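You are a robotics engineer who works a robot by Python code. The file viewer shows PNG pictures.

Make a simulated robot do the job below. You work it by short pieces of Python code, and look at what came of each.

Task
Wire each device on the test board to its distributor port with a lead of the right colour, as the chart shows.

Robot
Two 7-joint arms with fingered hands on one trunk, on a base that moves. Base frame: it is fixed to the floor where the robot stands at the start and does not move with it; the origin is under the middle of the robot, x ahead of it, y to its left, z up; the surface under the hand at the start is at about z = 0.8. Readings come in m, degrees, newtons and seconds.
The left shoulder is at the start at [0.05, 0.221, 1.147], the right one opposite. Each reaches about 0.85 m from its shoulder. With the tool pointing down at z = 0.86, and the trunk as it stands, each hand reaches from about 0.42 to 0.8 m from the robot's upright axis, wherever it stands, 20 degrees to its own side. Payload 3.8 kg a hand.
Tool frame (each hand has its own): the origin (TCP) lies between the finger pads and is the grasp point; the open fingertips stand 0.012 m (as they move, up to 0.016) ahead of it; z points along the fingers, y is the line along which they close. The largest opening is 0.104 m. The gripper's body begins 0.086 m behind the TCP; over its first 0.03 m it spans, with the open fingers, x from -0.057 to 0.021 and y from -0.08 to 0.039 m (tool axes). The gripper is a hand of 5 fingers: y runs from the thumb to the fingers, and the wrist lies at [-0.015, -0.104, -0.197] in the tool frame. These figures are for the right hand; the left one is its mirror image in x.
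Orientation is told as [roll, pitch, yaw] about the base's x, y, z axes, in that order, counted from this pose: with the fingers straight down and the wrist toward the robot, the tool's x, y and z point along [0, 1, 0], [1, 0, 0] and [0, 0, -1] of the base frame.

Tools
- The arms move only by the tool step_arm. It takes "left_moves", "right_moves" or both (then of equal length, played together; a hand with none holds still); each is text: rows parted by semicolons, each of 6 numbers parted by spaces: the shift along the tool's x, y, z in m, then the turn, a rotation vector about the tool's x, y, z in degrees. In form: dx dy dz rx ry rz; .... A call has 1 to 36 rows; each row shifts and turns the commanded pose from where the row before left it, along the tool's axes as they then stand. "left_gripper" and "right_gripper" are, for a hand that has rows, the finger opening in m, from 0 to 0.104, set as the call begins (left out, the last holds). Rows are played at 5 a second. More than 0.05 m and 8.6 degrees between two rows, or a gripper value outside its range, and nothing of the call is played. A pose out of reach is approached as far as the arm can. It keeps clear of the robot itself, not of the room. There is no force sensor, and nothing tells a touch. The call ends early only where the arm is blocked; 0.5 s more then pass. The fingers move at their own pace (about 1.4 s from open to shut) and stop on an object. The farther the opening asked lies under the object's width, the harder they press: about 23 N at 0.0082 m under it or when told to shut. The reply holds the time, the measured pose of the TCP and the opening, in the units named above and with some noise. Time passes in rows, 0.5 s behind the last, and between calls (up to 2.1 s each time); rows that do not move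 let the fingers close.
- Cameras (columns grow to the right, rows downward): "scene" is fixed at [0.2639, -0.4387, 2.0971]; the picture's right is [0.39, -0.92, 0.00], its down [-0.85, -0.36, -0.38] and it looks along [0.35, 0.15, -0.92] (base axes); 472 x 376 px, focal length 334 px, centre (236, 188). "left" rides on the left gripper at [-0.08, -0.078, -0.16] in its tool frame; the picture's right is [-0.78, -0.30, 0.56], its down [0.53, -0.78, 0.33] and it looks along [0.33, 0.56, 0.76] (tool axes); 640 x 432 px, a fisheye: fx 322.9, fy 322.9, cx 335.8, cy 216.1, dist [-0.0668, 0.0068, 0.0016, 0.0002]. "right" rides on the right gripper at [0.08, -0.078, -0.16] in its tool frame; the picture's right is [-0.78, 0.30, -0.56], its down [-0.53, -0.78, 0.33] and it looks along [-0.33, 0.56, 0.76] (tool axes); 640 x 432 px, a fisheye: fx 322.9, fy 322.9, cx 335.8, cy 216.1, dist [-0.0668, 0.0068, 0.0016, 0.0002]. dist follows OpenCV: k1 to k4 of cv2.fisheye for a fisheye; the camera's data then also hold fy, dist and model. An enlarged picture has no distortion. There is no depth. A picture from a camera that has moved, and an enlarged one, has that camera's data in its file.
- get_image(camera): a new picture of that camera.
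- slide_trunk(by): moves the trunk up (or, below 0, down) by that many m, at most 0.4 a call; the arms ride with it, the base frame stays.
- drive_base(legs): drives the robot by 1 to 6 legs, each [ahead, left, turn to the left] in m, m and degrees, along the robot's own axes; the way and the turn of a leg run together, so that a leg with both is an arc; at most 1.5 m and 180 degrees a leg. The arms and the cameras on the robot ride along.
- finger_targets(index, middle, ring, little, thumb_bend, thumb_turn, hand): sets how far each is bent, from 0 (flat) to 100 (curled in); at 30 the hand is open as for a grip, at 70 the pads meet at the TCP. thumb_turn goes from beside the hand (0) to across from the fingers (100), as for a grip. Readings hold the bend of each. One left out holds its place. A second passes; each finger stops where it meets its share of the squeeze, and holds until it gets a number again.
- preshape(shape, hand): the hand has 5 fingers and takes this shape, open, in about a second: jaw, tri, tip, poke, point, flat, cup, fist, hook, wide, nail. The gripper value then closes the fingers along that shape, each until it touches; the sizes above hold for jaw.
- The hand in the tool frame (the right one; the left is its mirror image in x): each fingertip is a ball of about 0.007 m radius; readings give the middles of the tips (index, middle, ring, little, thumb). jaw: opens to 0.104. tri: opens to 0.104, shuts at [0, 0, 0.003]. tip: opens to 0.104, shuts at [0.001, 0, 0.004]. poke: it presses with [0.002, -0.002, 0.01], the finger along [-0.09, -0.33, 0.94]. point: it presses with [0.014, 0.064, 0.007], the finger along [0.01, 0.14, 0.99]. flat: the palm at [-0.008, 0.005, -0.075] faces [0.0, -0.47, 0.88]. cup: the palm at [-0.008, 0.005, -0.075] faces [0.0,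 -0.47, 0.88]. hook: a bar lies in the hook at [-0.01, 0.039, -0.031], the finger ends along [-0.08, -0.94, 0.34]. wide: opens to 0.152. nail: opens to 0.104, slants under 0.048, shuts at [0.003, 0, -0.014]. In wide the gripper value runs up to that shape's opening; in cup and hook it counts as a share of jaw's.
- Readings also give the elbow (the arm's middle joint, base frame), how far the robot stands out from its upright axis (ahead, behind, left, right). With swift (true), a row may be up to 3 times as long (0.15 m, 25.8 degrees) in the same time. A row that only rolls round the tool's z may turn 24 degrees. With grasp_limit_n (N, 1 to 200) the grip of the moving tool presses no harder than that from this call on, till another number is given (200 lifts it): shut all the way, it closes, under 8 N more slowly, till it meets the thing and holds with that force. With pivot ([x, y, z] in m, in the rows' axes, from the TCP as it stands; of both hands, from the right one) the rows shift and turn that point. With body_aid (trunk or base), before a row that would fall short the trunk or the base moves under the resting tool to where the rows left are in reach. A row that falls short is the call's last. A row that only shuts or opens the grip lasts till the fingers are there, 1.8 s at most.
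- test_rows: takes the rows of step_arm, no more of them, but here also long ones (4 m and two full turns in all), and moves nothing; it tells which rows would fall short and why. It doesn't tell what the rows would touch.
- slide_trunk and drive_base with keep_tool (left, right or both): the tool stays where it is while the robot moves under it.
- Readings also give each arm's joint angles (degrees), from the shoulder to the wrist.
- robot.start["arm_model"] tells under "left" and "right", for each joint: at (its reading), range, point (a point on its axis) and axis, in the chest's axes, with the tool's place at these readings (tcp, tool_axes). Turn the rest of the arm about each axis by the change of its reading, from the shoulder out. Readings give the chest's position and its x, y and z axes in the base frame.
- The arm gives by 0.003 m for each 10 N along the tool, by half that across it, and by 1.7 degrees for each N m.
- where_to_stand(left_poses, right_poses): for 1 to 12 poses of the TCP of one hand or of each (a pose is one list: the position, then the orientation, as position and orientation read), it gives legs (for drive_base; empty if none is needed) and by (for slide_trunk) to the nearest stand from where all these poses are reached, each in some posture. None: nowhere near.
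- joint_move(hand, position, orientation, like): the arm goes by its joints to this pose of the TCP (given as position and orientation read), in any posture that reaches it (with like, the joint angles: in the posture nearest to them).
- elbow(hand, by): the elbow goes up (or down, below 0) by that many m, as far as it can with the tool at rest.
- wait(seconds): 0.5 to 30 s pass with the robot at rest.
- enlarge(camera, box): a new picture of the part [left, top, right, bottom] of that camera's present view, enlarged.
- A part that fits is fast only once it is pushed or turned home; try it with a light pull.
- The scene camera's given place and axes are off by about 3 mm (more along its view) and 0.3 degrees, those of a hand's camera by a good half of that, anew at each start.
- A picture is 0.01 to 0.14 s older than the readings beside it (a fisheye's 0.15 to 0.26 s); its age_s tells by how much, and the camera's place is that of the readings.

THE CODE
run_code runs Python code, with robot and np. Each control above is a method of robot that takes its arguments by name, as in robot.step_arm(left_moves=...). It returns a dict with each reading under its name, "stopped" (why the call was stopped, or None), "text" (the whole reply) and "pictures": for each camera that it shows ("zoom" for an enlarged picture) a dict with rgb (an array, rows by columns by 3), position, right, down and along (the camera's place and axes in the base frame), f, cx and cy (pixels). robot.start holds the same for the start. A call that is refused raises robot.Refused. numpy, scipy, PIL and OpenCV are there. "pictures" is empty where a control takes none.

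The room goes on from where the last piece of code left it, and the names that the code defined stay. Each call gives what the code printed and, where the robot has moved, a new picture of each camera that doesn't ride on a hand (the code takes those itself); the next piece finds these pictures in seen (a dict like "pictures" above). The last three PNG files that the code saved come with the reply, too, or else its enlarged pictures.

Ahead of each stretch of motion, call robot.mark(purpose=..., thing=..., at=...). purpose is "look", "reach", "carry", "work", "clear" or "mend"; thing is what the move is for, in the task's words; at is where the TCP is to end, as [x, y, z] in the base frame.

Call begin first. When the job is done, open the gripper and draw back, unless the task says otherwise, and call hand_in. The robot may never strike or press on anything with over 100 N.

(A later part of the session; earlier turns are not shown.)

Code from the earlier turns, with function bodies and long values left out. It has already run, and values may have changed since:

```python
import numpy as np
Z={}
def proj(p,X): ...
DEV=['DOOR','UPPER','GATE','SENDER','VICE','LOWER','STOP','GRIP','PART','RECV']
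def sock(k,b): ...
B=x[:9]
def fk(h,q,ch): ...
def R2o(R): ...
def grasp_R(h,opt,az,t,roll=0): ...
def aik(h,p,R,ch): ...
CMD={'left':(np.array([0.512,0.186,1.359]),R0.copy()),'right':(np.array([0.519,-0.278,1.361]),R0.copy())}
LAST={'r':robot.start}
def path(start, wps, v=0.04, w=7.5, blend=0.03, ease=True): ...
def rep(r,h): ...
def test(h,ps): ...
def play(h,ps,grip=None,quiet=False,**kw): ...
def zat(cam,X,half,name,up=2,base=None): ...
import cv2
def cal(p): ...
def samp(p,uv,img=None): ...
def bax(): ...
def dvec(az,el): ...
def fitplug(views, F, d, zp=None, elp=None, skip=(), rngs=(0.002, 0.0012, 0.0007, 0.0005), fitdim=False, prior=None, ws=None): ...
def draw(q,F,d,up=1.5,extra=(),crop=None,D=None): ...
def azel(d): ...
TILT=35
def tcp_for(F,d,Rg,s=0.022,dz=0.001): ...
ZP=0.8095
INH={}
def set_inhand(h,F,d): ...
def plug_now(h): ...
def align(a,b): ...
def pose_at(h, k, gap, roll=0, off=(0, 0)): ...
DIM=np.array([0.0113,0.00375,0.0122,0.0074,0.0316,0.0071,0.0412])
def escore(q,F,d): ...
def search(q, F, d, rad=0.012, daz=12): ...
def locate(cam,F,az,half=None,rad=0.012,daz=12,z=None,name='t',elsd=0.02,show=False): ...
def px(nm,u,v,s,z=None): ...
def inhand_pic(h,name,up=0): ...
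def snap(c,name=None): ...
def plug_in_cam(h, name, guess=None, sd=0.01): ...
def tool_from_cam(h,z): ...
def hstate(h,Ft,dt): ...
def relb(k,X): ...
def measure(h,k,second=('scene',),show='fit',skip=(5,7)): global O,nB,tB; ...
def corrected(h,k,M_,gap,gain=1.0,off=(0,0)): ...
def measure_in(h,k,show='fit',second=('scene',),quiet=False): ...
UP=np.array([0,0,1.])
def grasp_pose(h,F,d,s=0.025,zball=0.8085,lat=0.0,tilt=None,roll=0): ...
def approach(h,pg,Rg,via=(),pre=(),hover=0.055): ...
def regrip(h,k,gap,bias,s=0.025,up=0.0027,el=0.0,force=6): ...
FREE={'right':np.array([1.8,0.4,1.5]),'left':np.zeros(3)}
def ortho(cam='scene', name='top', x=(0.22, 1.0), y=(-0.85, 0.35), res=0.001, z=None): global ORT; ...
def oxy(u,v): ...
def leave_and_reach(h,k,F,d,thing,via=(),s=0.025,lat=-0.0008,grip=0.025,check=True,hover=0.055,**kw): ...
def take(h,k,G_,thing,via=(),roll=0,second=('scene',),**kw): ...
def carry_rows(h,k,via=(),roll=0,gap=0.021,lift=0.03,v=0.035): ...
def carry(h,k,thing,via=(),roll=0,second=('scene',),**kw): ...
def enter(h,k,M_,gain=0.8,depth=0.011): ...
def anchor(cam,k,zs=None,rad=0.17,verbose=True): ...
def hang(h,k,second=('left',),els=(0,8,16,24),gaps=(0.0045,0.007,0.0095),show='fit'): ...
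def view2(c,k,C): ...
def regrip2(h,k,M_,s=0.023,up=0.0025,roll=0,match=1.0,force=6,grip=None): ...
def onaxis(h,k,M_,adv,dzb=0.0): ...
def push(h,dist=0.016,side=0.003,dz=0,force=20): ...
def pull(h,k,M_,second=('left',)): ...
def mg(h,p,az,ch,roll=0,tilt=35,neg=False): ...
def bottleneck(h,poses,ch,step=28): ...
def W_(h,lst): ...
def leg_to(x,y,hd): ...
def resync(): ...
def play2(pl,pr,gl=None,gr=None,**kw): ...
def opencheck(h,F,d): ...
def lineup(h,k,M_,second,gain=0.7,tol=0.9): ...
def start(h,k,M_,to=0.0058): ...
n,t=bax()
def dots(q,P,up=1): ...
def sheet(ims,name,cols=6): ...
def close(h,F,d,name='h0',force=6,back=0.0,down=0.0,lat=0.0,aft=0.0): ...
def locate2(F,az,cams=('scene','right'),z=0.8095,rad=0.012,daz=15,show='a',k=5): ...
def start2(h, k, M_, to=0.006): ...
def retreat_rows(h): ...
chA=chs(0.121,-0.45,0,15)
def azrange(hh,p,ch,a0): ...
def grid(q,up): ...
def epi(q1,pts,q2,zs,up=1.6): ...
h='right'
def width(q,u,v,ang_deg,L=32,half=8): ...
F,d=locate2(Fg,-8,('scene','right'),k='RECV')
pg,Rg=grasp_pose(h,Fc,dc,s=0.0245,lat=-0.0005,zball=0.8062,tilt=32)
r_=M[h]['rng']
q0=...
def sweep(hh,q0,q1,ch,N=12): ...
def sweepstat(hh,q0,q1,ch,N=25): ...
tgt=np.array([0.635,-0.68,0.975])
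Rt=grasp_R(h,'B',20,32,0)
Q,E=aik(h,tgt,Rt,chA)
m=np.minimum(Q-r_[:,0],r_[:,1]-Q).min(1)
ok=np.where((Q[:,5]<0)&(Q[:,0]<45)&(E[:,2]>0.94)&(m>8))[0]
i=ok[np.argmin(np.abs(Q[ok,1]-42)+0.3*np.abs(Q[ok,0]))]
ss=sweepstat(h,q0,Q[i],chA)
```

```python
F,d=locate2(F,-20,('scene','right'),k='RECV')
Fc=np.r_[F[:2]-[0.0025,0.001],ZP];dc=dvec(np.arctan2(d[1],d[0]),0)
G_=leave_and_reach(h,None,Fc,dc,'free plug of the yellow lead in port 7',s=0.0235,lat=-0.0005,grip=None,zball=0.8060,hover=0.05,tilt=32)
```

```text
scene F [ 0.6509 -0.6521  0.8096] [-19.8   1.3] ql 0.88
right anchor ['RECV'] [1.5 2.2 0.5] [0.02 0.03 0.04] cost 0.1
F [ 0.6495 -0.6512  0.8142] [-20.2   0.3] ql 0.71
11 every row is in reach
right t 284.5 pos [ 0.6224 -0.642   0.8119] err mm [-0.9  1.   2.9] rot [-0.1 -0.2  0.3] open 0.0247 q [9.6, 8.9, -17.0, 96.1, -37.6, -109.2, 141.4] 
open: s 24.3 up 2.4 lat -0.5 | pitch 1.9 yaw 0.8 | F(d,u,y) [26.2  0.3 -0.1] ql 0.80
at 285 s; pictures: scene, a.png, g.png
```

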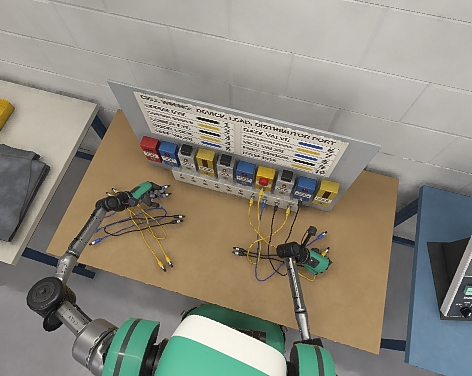

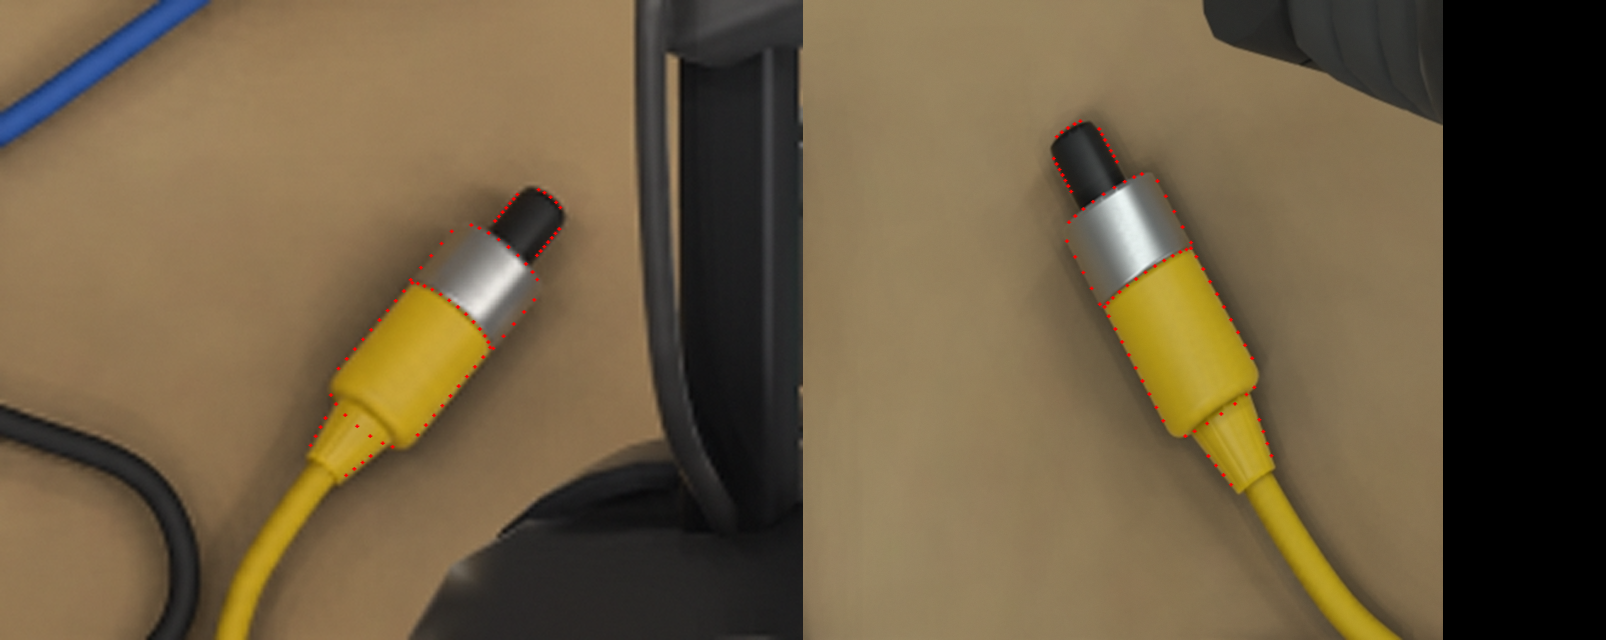

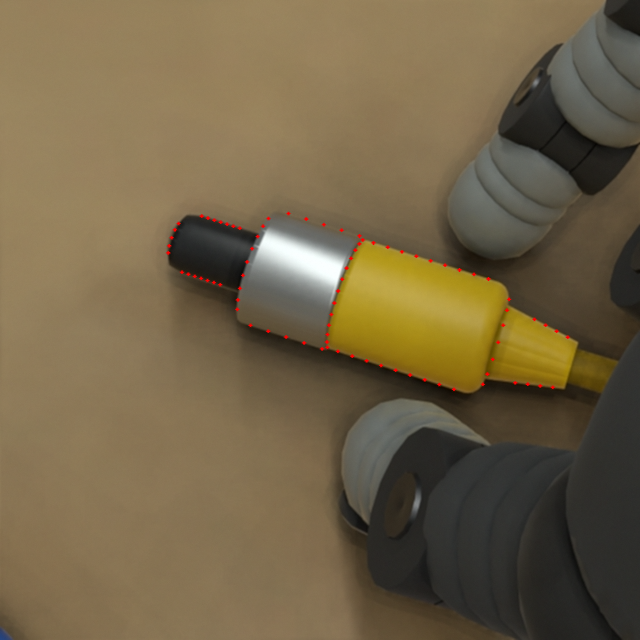

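```python
o=close(h,*G_,force=12,down=0.0,aft=-0.0015,lat=0.0)
```

```text
0.0119 [0.0012, 0.0111, 0.0032] [0.0023, -0.0128, 0.0034]
right t 287.2 pos [ 0.6247 -0.6436  0.8289] err mm [-0.  -0.1  1. ] rot [-0.   0.   0.3] open 0.0138 q [10.1, 9.1, -16.7, 98.6, -37.9, -111.4, 139.1] 
s 22.5 up 1.9 lat -0.9 | pitch 3.1 yaw -3.6 | F(d,u,y) [24.3  0.3 -2.3] ql 0.61 [0.0012, 0.0111, 0.0032] [0.0002, -0.0132, 0.0029]
at 287 s; pictures: scene, g.png
```

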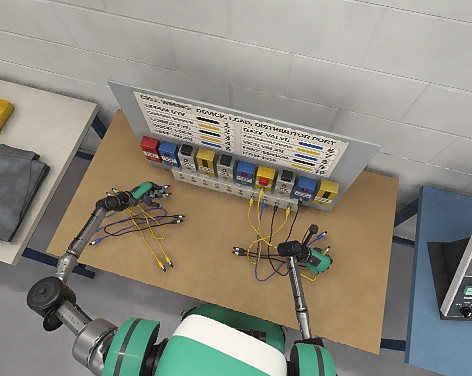

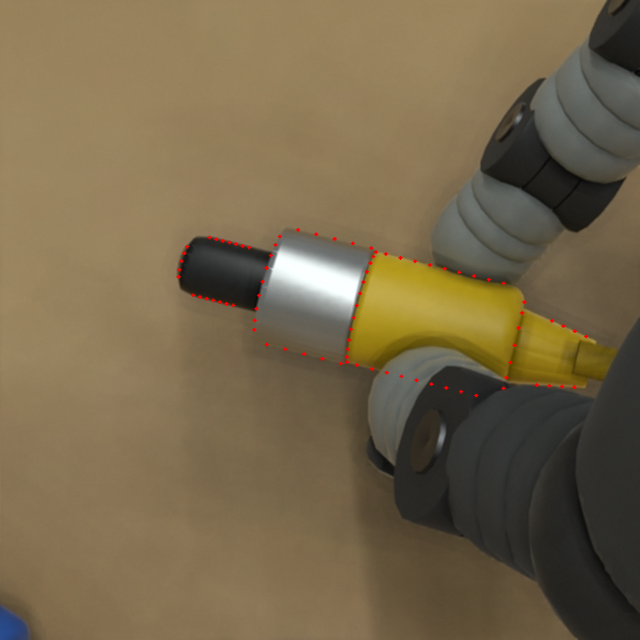

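```python
M_=carry(h,'RECV','yellow plug',via=[(np.array([0.65,-0.60,0.935]),grasp_R(h,'B',0,33,0))],roll=0,second=('scene',),lift=0.025,v=0.025)
```

```text
12 every row is in reach
right t 289.9 pos [ 0.7071 -0.5627  0.9678] err mm [-1.3  0.3  0.5] rot [-0.1 -0.  -0.1] open 0.0 q [28.7, 8.4, -20.9, 101.2, -33.9, -112.2, 113.2] 
LOST
at 290 s; pictures: scene
```

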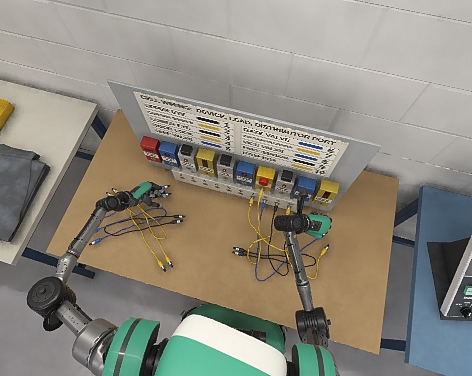

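```python
ortho(x=(0.35,0.8),y=(-0.8,-0.15),res=0.0005,name='top');snap('right','r0');print(LAST['r']['right_fingertips'])
```

```text
[[0.004, 0.0037, 0.0045], [-0.0085, -0.0027, -0.0592], [-0.0257, -0.0049, -0.0648], [-0.0366, -0.0056, -0.0698], [-0.001, -0.0043, 0.0033]]
at 290 s; pictures: top.png, r0.png
```

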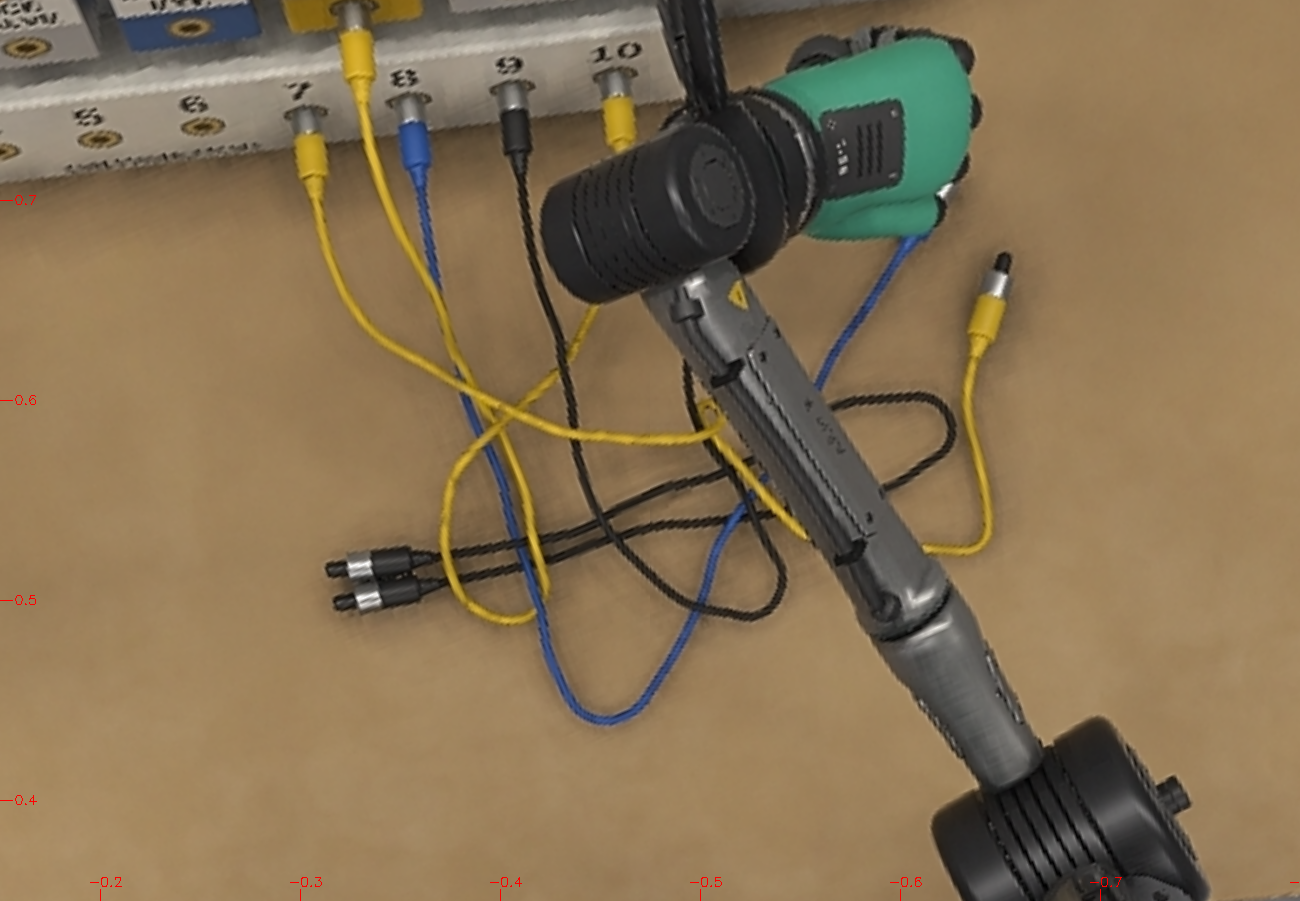

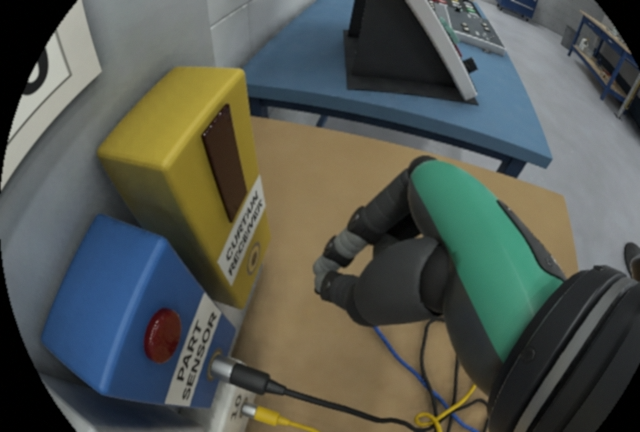

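```python
F,d=locate2(np.array([0.663,-0.650]),-14,('scene',),k='RECV')
Fc=np.r_[F[:2]-[0.0015,0.001],ZP];dc=dvec(np.arctan2(d[1],d[0]),0)
pg,Rg=grasp_pose(h,Fc,dc,s=0.0225,lat=-0.0005,zball=0.8065,tilt=34);p,R=CMD[h]
ps=approach(h,pg,Rg,via=[(p-0.045*n-0.02*t-0.01*UP,R)],hover=0.05);tx=test(h,ps)['text'];print(len(ps),tx.split('\n')[0])
if tx.startswith('every'):
    robot.mark(purpose='mend',thing='dropped yellow plug',at=pg.tolist())
    r=play(h,ps+[ps[-1]]*2,grip=0.023);G_=opencheck(h,Fc,dc);print(r['right_fingertips'])
```

```text
scene F [ 0.6609 -0.6488  0.8096] [-16.8   2. ] ql 0.85
F [ 0.6593 -0.6479  0.8146] [-16.9   1.3] ql 0.83
9 every row is in reach
right t 292.6 pos [ 0.6323 -0.6418  0.8107] err mm [-2.2 -0.5  1.3] rot [-0.  -0.4 -0.2] open 0.0214 q [8.6, 7.8, -16.0, 95.8, -40.4, -104.7, 140.3] 
open: s 23.0 up 2.7 lat -1.6 | pitch 1.0 yaw 0.2 | F(d,u,y) [25.   0.3 -1.5] ql 0.79
[[0.0013, 0.0162, 0.0031], [-0.009, -0.0037, -0.047], [-0.0249, -0.007, -0.056], [-0.0362, -0.0084, -0.062], [0.0019, -0.0169, 0.0034]]
at 293 s; pictures: scene, a.png, g.png
```

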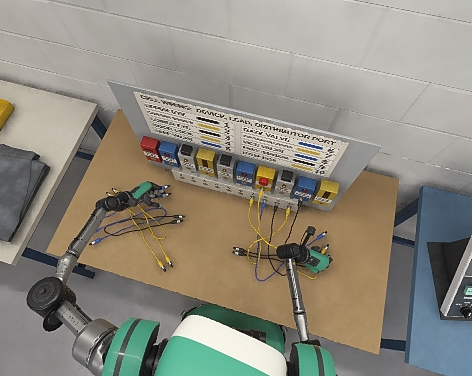

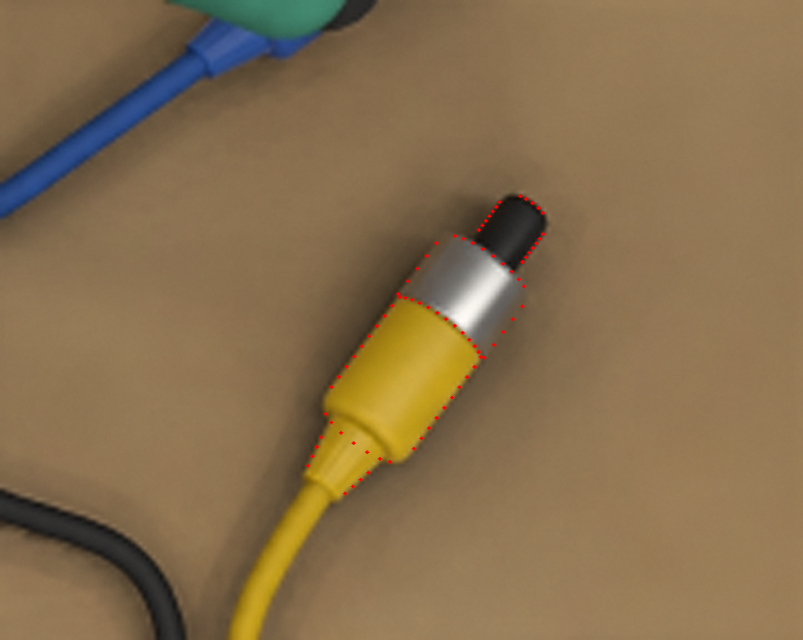

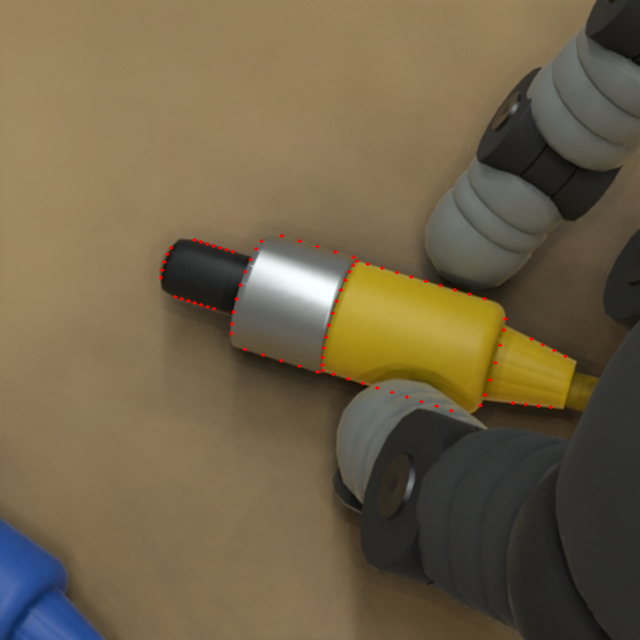

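```python
def state(h,tag,guess=None):
    o=plug_in_cam(h,'h0',guess);INH[h]=o[:2];r=LAST['r'];f=np.array(r[h+'_fingertips'])
    print(tag,hstate(h,*o[:2]),'ql %.2f'%o[2],'z %.4f cmd %.4f'%(r[h+'_position'][2],CMD[h][0][2]),f[0],f[4]);return o[3]
p,R=tool_from_cam(h,Z['g0']);INH[h]=(R.T@(G_[0]-p),R.T@G_[1]);ims=[state(h,'open0')]
p0,Ra=CMD[h];p0=p0-0.0025*UP-0.0005*Ra[:,1]
play(h,[(p0,Ra)]*3,quiet=True);ims.append(state(h,'open1'))
play(h,[(p0,Ra)]*5,grip=0.0,grasp_limit_n=22,quiet=True);ims.append(state(h,'hard'))
sheet(ims,'g',3)
```

```text
open0 s 23.0 up 2.6 lat -1.6 | pitch 1.0 yaw 0.5 | F(d,u,y) [25.   0.2 -1.4] ql 0.57 z 0.8107 cmd 0.8094 [0.0013 0.0162 0.0031] [ 0.0019 -0.0169  0.0034]
open1 s 22.9 up 1.7 lat -1.9 | pitch 1.2 yaw 0.3 | F(d,u,y) [24.9 -0.7 -1.8] ql 0.56 z 0.8128 cmd 0.8069 [-0.0001  0.0195  0.0039] [ 0.0013 -0.0201  0.0026]
hard s 22.8 up 2.1 lat -0.5 | pitch 0.1 yaw -1.6 | F(d,u,y) [24.8 -0.8 -1.2] ql 0.52 z 0.8107 cmd 0.8069 [0.0018 0.0111 0.0038] [ 0.0014 -0.0104  0.0022]
at 295 s; pictures: scene, g.png
```

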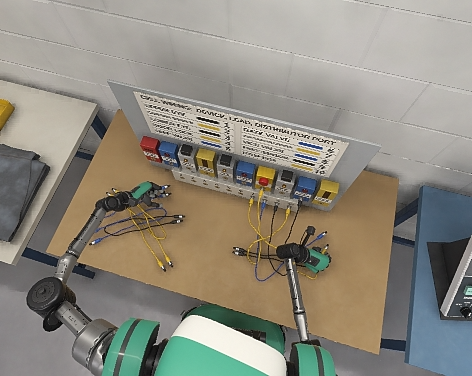

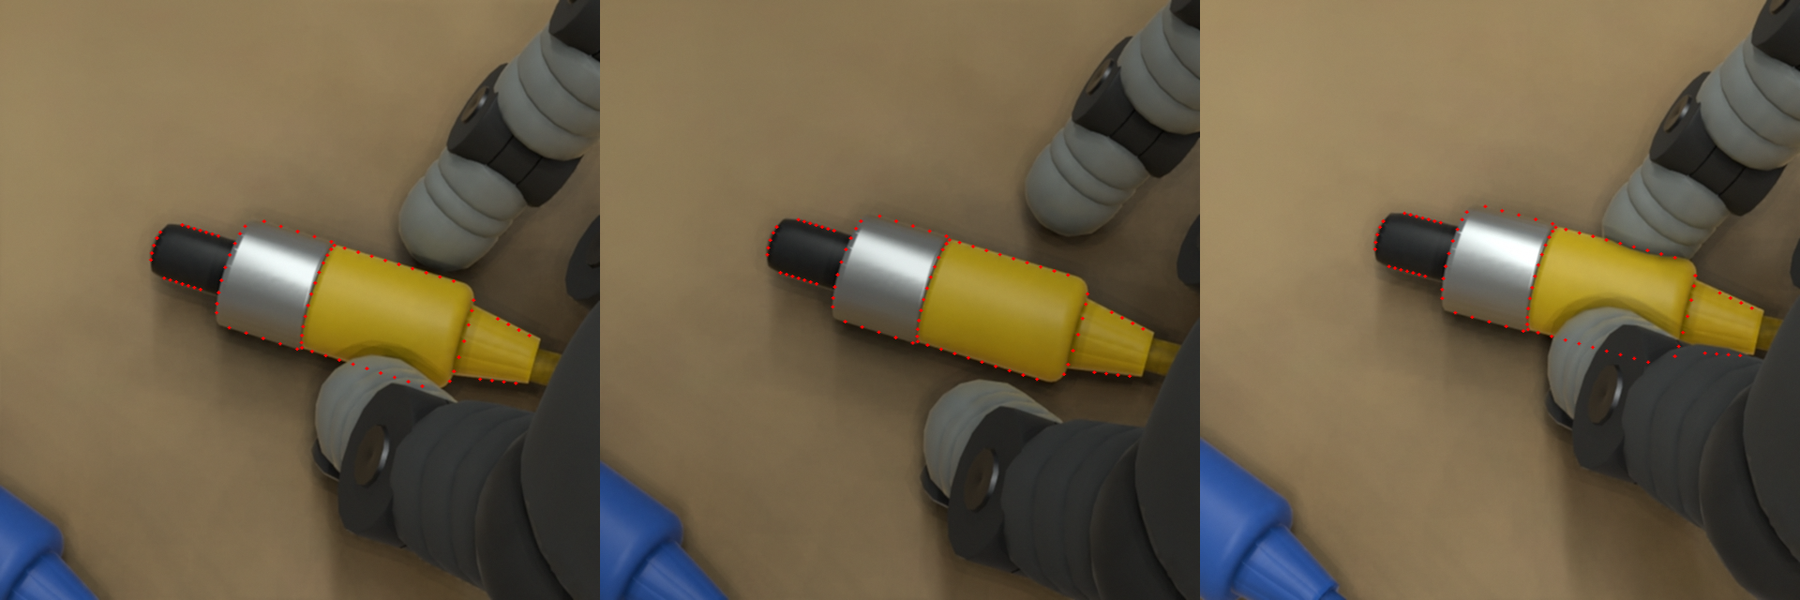

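```python
p0,Ra=CMD[h]
play(h,[(p0+a*UP,Ra) for a in(0.001,0.002,0.003)],grasp_limit_n=6,quiet=True);ims=[state(h,'soft')]
play(h,[(p0+a*UP,Ra) for a in(0.006,0.010,0.016,0.016)],quiet=True);ims.append(state(h,'lifted'))
sheet(ims,'g',3)
```

```text
soft s 22.7 up 2.4 lat -1.5 | pitch 0.2 yaw -0.3 | F(d,u,y) [24.7 -0.4 -1.6] ql 0.52 z 0.8112 cmd 0.8099 [0.0018 0.0111 0.0038] [ 0.0019 -0.0134  0.0031]
lifted s 22.8 up 1.1 lat -1.1 | pitch 0.5 yaw -1.5 | F(d,u,y) [24.7 -1.6 -1.7] ql 0.62 z 0.8232 cmd 0.8229 [0.0005 0.0119 0.0049] [ 0.0014 -0.0138  0.0031]
at 298 s; pictures: scene, g.png
```

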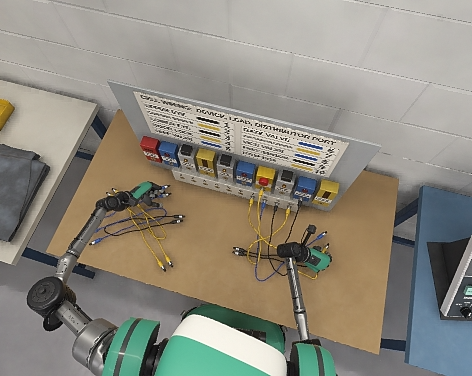

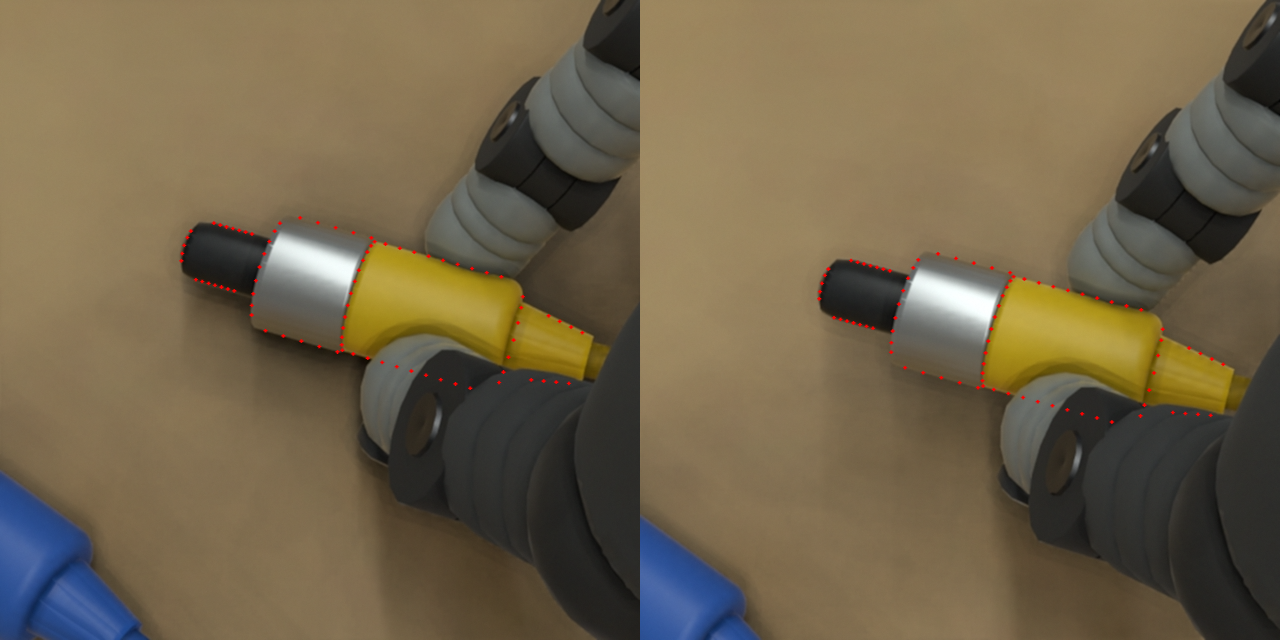

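```python
q=cal(zat('right',np.array([0.64,-0.585,0.805]),70,'r1',0))
def marks(q,P,up=1.4):
    im=cv2.resize(q['rgb'],None,fx=up,fy=up,interpolation=cv2.INTER_CUBIC).copy()
    for X in P:
        a,b=proj(q,np.array(X))*up;cv2.circle(im,(int(a),int(b)),2,(0,255,0),-1)
    return im
def cordline(q,col,z,xr,yr,res=0.0005):
    # centre points of a cord of that colour on the plane z, inside the box
    gx=np.arange(*xr,res);gy=np.arange(*yr,res);X,Y=np.meshgrid(gx,gy,indexing='ij');W=np.stack([X,Y,np.full_like(X,z)],-1);c=samp(q,proj(q,W.reshape(-1,3)).reshape(W.shape[:2]+(2,))).astype(float);s=c.sum(2)+1
    m={'b':(c[...,2]-c[...,0])/s>0.1,'y':(c[...,0]-c[...,2])/s>0.33,'k':s<200}[col];P=W[m][:,:2];mu=P.mean(0);u,sv,vt=np.linalg.svd(P-mu,full_matrices=False)
    return mu,vt[0],sv[1]/np.sqrt(len(P))
mu,dv_,sd=cordline(q,'b',0.805,(0.625,0.655),(-0.61,-0.56));print(mu,np.degrees(np.arctan2(dv_[1],dv_[0])),sd)
sheet([marks(q,[np.r_[mu+a*dv_,0.805] for a in np.arange(-0.03,0.031,0.01)])],'a')
```

```text
[ 0.64   -0.5806] -36.4614063709051 0.0012276674264729826
at 298 s; pictures: a.png
```

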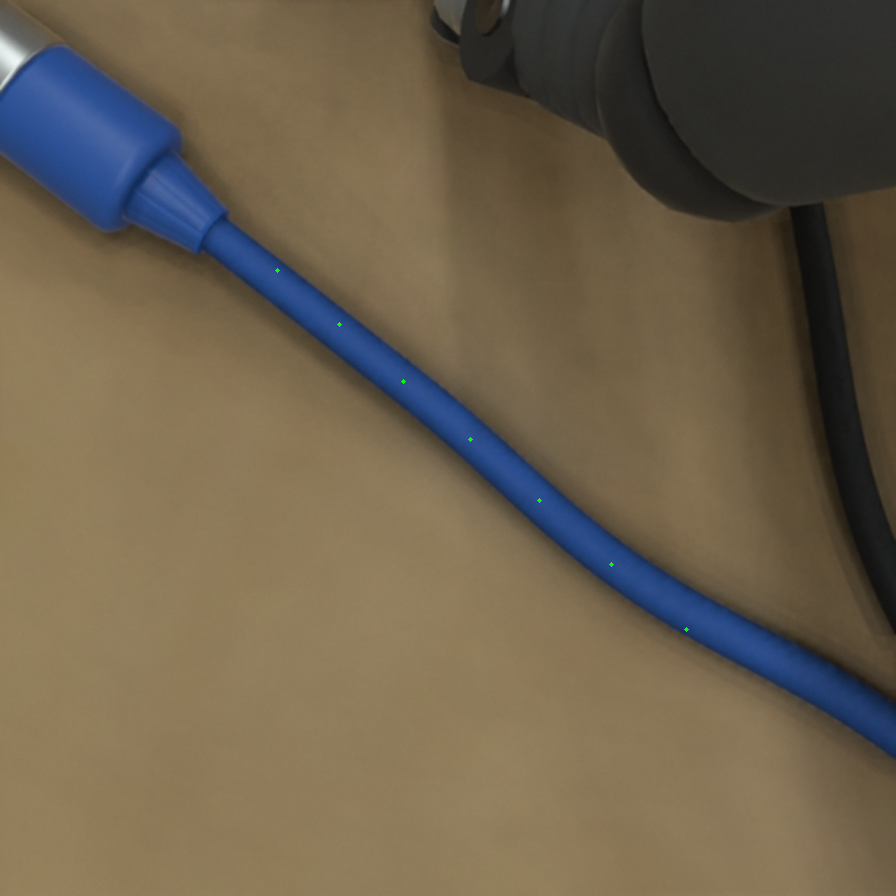

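```python
def tee(h,xy,az,tilt=33,via=(),zc=0.8105,force=8,thing='plug'):
    Rg=grasp_R(h,'B',az,tilt,0);Ft,dt=INH[h];c=np.array([0,0,0.0035]);Gt=Ft-((Ft-c)@dt)*dt;p=np.r_[xy,0]-Rg@Gt;p[2]=0.8155
    ps=path(CMD[h],list(via)+[(p+0.012*UP,Rg)],v=0.02,w=6,blend=0.015)+[(p+0.005*UP,Rg),(p+0.001*UP,Rg),(p,Rg)]
    robot.mark(purpose='work',thing=thing+', rested on a cord to grip it deeper',at=p.tolist())
    play(h,ps,quiet=True);p2=np.r_[p[:2],zc];ims=[state(h,'on cord')]
    play(h,[(p,Rg),(0.5*(p+p2),Rg),(p2,Rg),(p2,Rg)],grasp_limit_n=1.5,quiet=True);ims.append(state(h,'slid'))
    sheet(ims,'g',3)
tee(h,mu,-8,thing='yellow plug')
```

```text
on cord s 22.7 up 0.8 lat -1.2 | pitch -0.5 yaw -2.8 | F(d,u,y) [24.6 -2.3 -2.3] ql 0.57 z 0.8171 cmd 0.8155 [0.0005 0.0119 0.0049] [ 0.0014 -0.0138  0.0031]
slid s 23.8 up 5.9 lat -1.2 | pitch 8.1 yaw -1.2 | F(d,u,y) [24.7  6.4 -1.7] ql 0.57 z 0.8131 cmd 0.8105 [0.0012 0.0124 0.0038] [ 0.0015 -0.0131  0.0032]
at 300 s; pictures: scene, g.png
```

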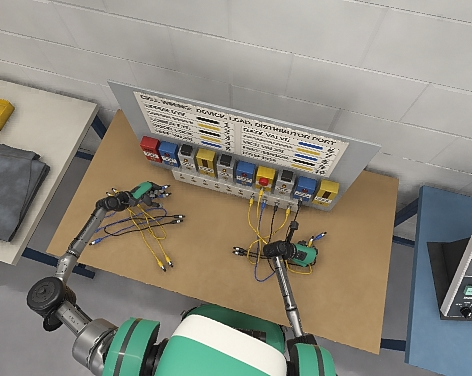

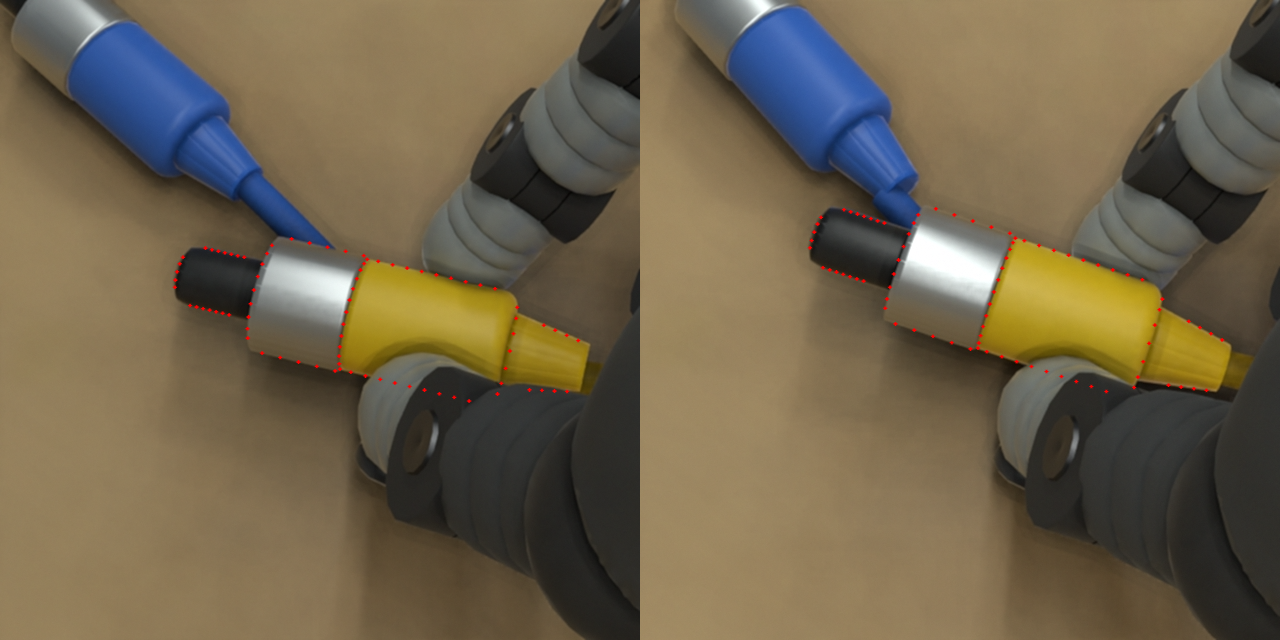

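```python
ims=[state(h,'rest')];z=zat('scene',np.array([0.66,-0.585,0.815]),12,'s2',0);ims.append(cv2.resize(z['rgb'],None,fx=1.7,fy=1.7));sheet(ims,'g')
```

```text
rest s 23.8 up 5.9 lat -1.2 | pitch 8.0 yaw -1.1 | F(d,u,y) [24.7  6.4 -1.6] ql 0.56 z 0.8131 cmd 0.8105 [0.0012 0.0124 0.0038] [ 0.0015 -0.0131  0.0032]
at 300 s; pictures: g.png
```

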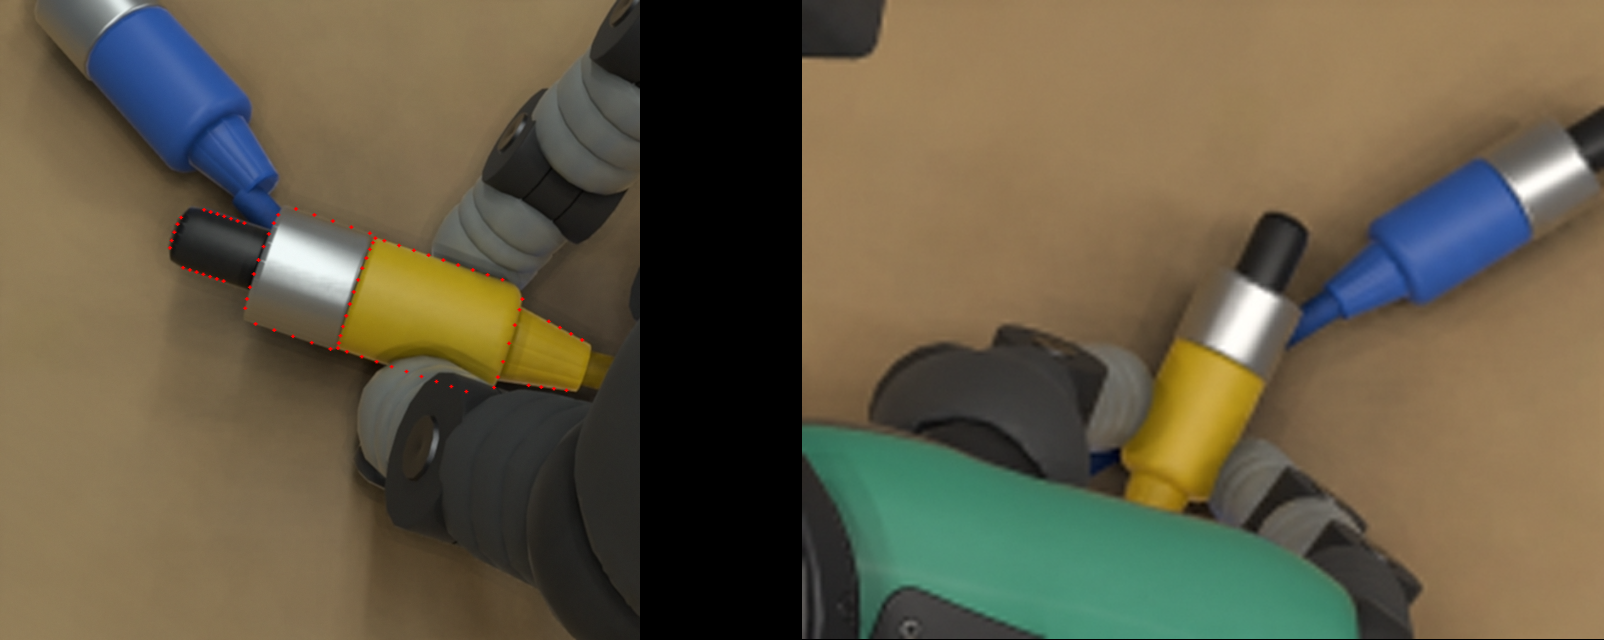

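```python
p0,Ra=CMD[h]
play(h,[(p0+a*UP,Ra) for a in(0.002,0.003,0.006,0.011,0.018,0.018,0.018)],grasp_limit_n=6,quiet=True);ims=[state(h,'lifted')];sheet(ims,'g')
```

```text
lifted s 23.8 up 4.0 lat -1.1 | pitch 9.8 yaw -7.9 | F(d,u,y) [24.4  5.2 -4.4] ql 0.57 z 0.8286 cmd 0.8285 [0.0008 0.0112 0.0052] [ 0.0002 -0.0131  0.0038]
at 302 s; pictures: scene, g.png
```

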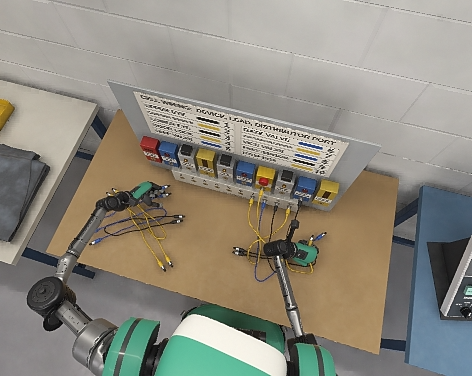

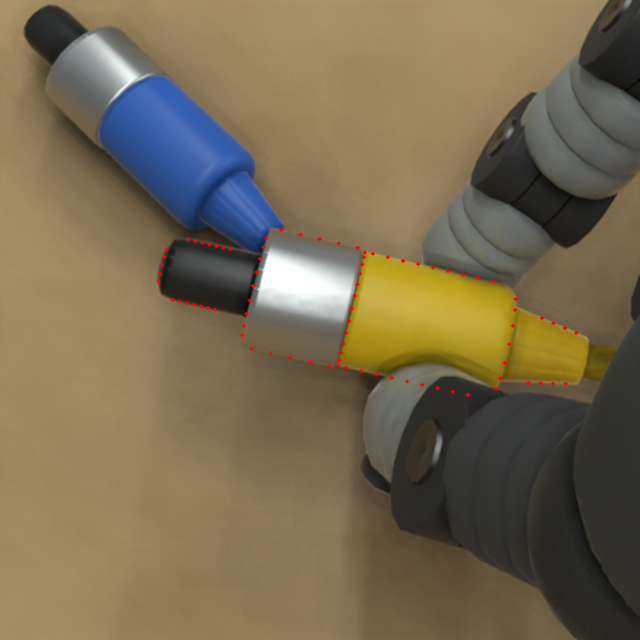

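```python
def pose_at(h,k,gap,roll=0,off=(0,0)):
    # gap: ring front to socket face; the hand takes out at most PMAX degrees of a nose-up pitch
    n,t=bax();sg=1 if h=='right' else -1;R=grasp_R(h,'B',np.degrees(B[2]),TILT,sg*roll);d_=R@INH[h][1];el=np.degrees(np.arcsin(d_[2]));pm=5 if k in DEV else 2
    R=align(d_,dvec(B[2],np.radians(max(0,el-pm))))@R
    return sock(k,B)-(gap-DIM[0])*n+off[0]*t+[0,0,off[1]]-R@(INH[h][0]+DIM[0]*INH[h][1]),R
def corrected(h,k,M_,gap,gain=1.0,off=(0,0)):
    F_,d_=M_[:2];n,t=bax();sg=1 if h=='right' else -1;Rt=CMD[h][1];tilt=np.degrees(np.arctan2(Rt[:,2]@n,sg*Rt[:,0]@n))
    az_,el=np.arctan2(d_[1],d_[0]),np.degrees(np.arcsin(d_[2]));de=min(gain*el,max(0,tilt-(29 if k in DEV else 33))) if el>0 else gain*el
    Rc=align(d_,dvec(az_+gain*(B[2]-az_),np.radians(el-de)));tip=F_+DIM[0]*d_
    goal=sock(k,B)-(gap-DIM[0])*n+off[0]*t+[0,0,off[1]];pt=M_[2][0]
    return CMD[h][0]+(goal+Rc@(pt-tip)-pt),Rc@CMD[h][1]
M_=carry(h,'RECV','yellow plug',via=[(np.array([0.655,-0.575,0.935]),grasp_R(h,'B',-3,31,0))],roll=0,second=('scene',),lift=0.02,v=0.025)
```

```text
10 every row is in reach
right t 304.1 pos [ 0.7079 -0.5631  0.9628] err mm [0.2 0.1 0.6] rot [-0.2  0.   0.1] open 0.0088 q [29.7, 2.6, -17.1, 96.9, -39.9, -112.6, 111.9] 
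right anchor ['RECV'] [1.2 2.6 0.5] [0.06 0.03 0.02] cost 0.1
mono ring [-20.7  -0.8   0.8] tip [-9.5 -1.3  2.2] az/el [-2.6  7.5] ql 0.60
scene anchor ['RECV'] [-0.  0. -0.] [0.01 0.   0.  ] cost 0.0
both ring [-20.8  -2.   -1.4] tip [-9.5 -2.7 -0.8] az/el [-3.9  3.2] ql 0.34
s 24.1 up 3.9 lat -0.2 | pitch 8.3 yaw -3.9 | F(d,u,y) [25.2  4.5 -1.9]
at 304 s; pictures: scene, fit.png
```

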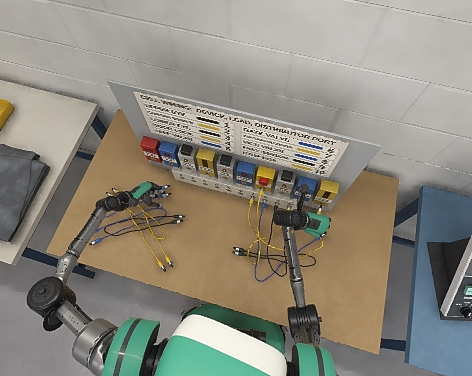

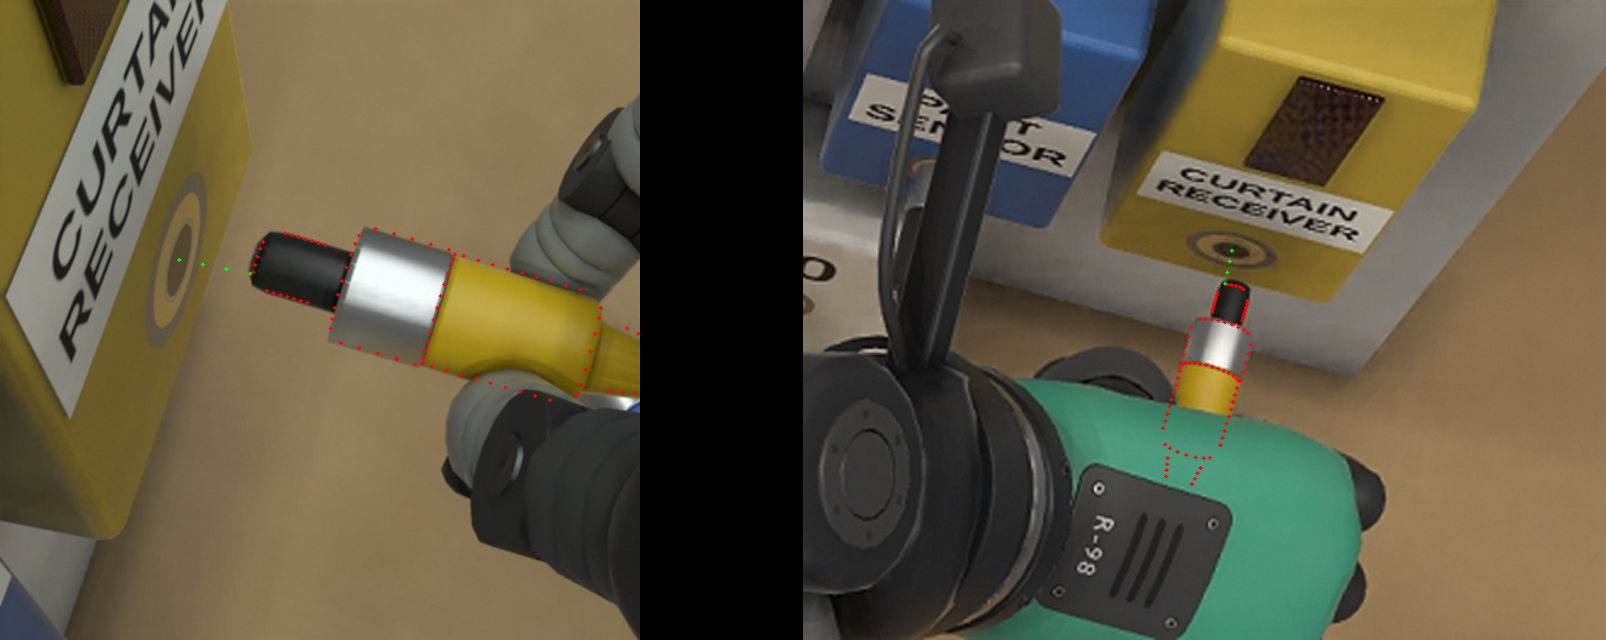

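```python
k='RECV';M_=lineup(h,k,M_,('scene',),gain=0.8);fr=relb(k,M_[2][0])-relb(k,CMD[h][0]);print('tool-cmd',fr);FREE[h]=fr
```

```text
right anchor [] [1.9 2.1 0.9] [ 0.02 -0.02  0.03] cost 0.0
mono ring [-13.    0.9  -0.8] tip [-1.8  0.8  0.3] az/el [-0.4  6. ] ql 0.54
scene anchor [] [0. 0. 0.] [0. 0. 0.] cost 0.0
both ring [-12.9  -0.3  -2.9] tip [-1.6 -0.6 -2.3] az/el [-1.1  3.4] ql 0.37
s 24.1 up 2.2 lat 0.4 | pitch 9.5 yaw -3.8 | F(d,u,y) [25.4  3.3 -1.2]
right anchor ['RECV'] [1.5 1.8 0.9] [-0.    0.01  0.01] cost 0.0
mono ring [-14.7   1.    2.1] tip [-3.5  1.   3.3] az/el [-0.3  6.2] ql 0.60
scene anchor [] [0. 0. 0.] [0. 0. 0.] cost 0.0
both ring [-14.6   0.8   1.8] tip [-3.4  0.7  3. ] az/el [-0.4  6.2] ql 0.48
s 24.3 up 3.0 lat -0.4 | pitch 12.3 yaw -4.5 | F(d,u,y) [25.   5.3 -2.3]
right anchor ['RECV'] [1.9 2.8 0.6] [ 0.06 -0.01  0.04] cost 0.1
mono ring [-13.7  -0.1  -0.8] tip [-2.4 -0.2  0.4] az/el [-0.4  6.2] ql 0.60
scene anchor [] [0. 0. 0.] [0. 0. 0.] cost 0.0
both ring [-13.6  -0.3  -1. ] tip [-2.4 -0.3  0.3] az/el [-0.2  6.7] ql 0.57
s 24.3 up 2.9 lat -0.4 | pitch 12.6 yaw -4.6 | F(d,u,y) [25.   5.3 -2.4]
tool-cmd [2.9832 1.5126 0.5944]
at 307 s; pictures: scene, fit.png
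```

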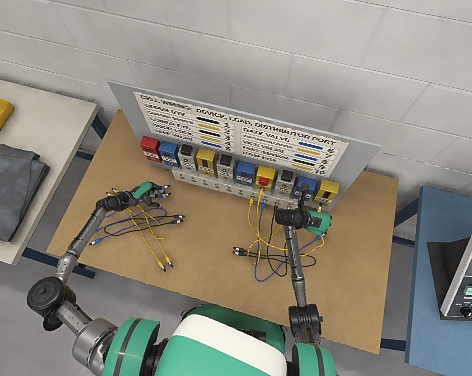

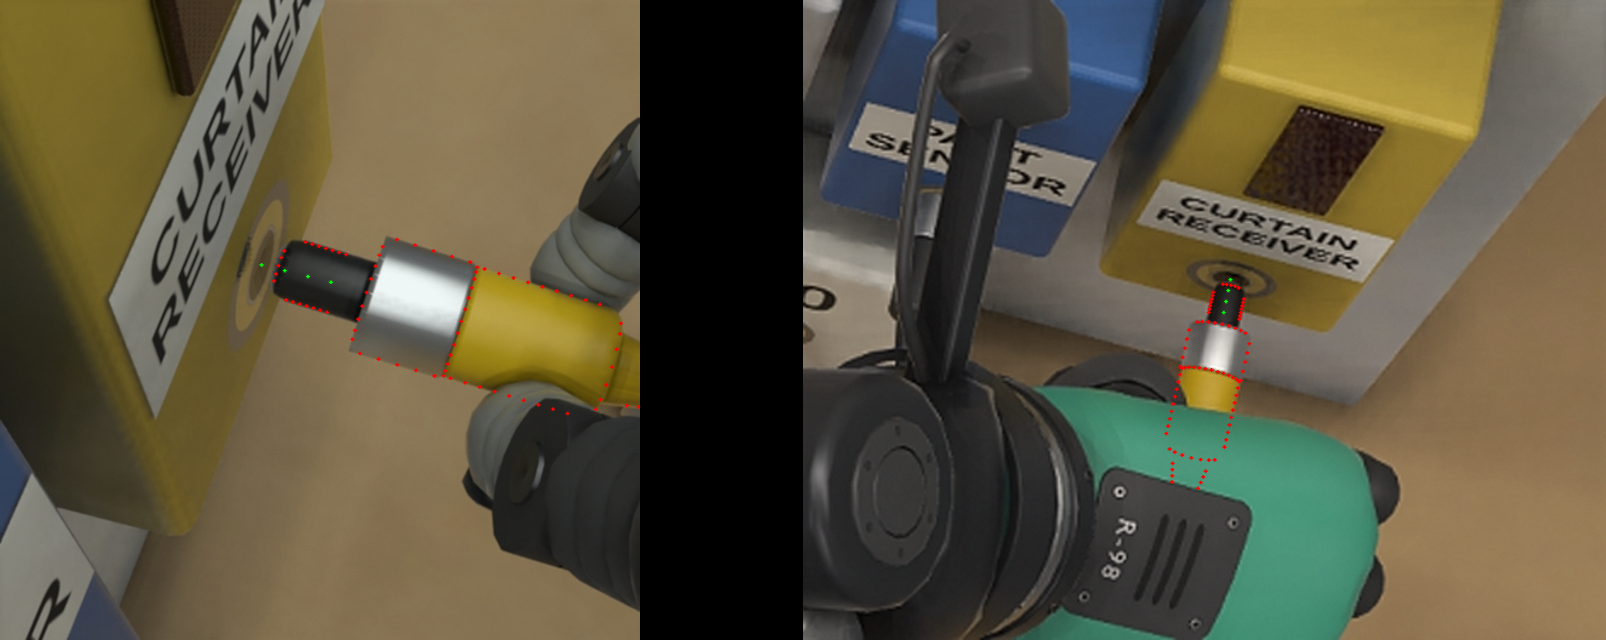

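```python
start2(h,k,M_);M_=hang(h,k,('scene',),els=(0,6),gaps=(0.0045,0.007,0.0095))
```

```text
right anchor [] [1.9 2.1 0.9] [ 0.02 -0.02  0.03] cost 0.0
scene anchor [] [0. 0. 0.] [0. 0. 0.] cost 0.0
ring [-8.7 -0.1  0.3] az/el [0.2 1. ] ql 0.58 s 22.3 up 2.8 lat -0.8 | pitch 7.0 yaw -5.1 | F(d,u,y) [23.6  2.7 -2.8] | tool-cmd [2.1 1.  0.6]
at 308 s; pictures: scene, fit.png
```

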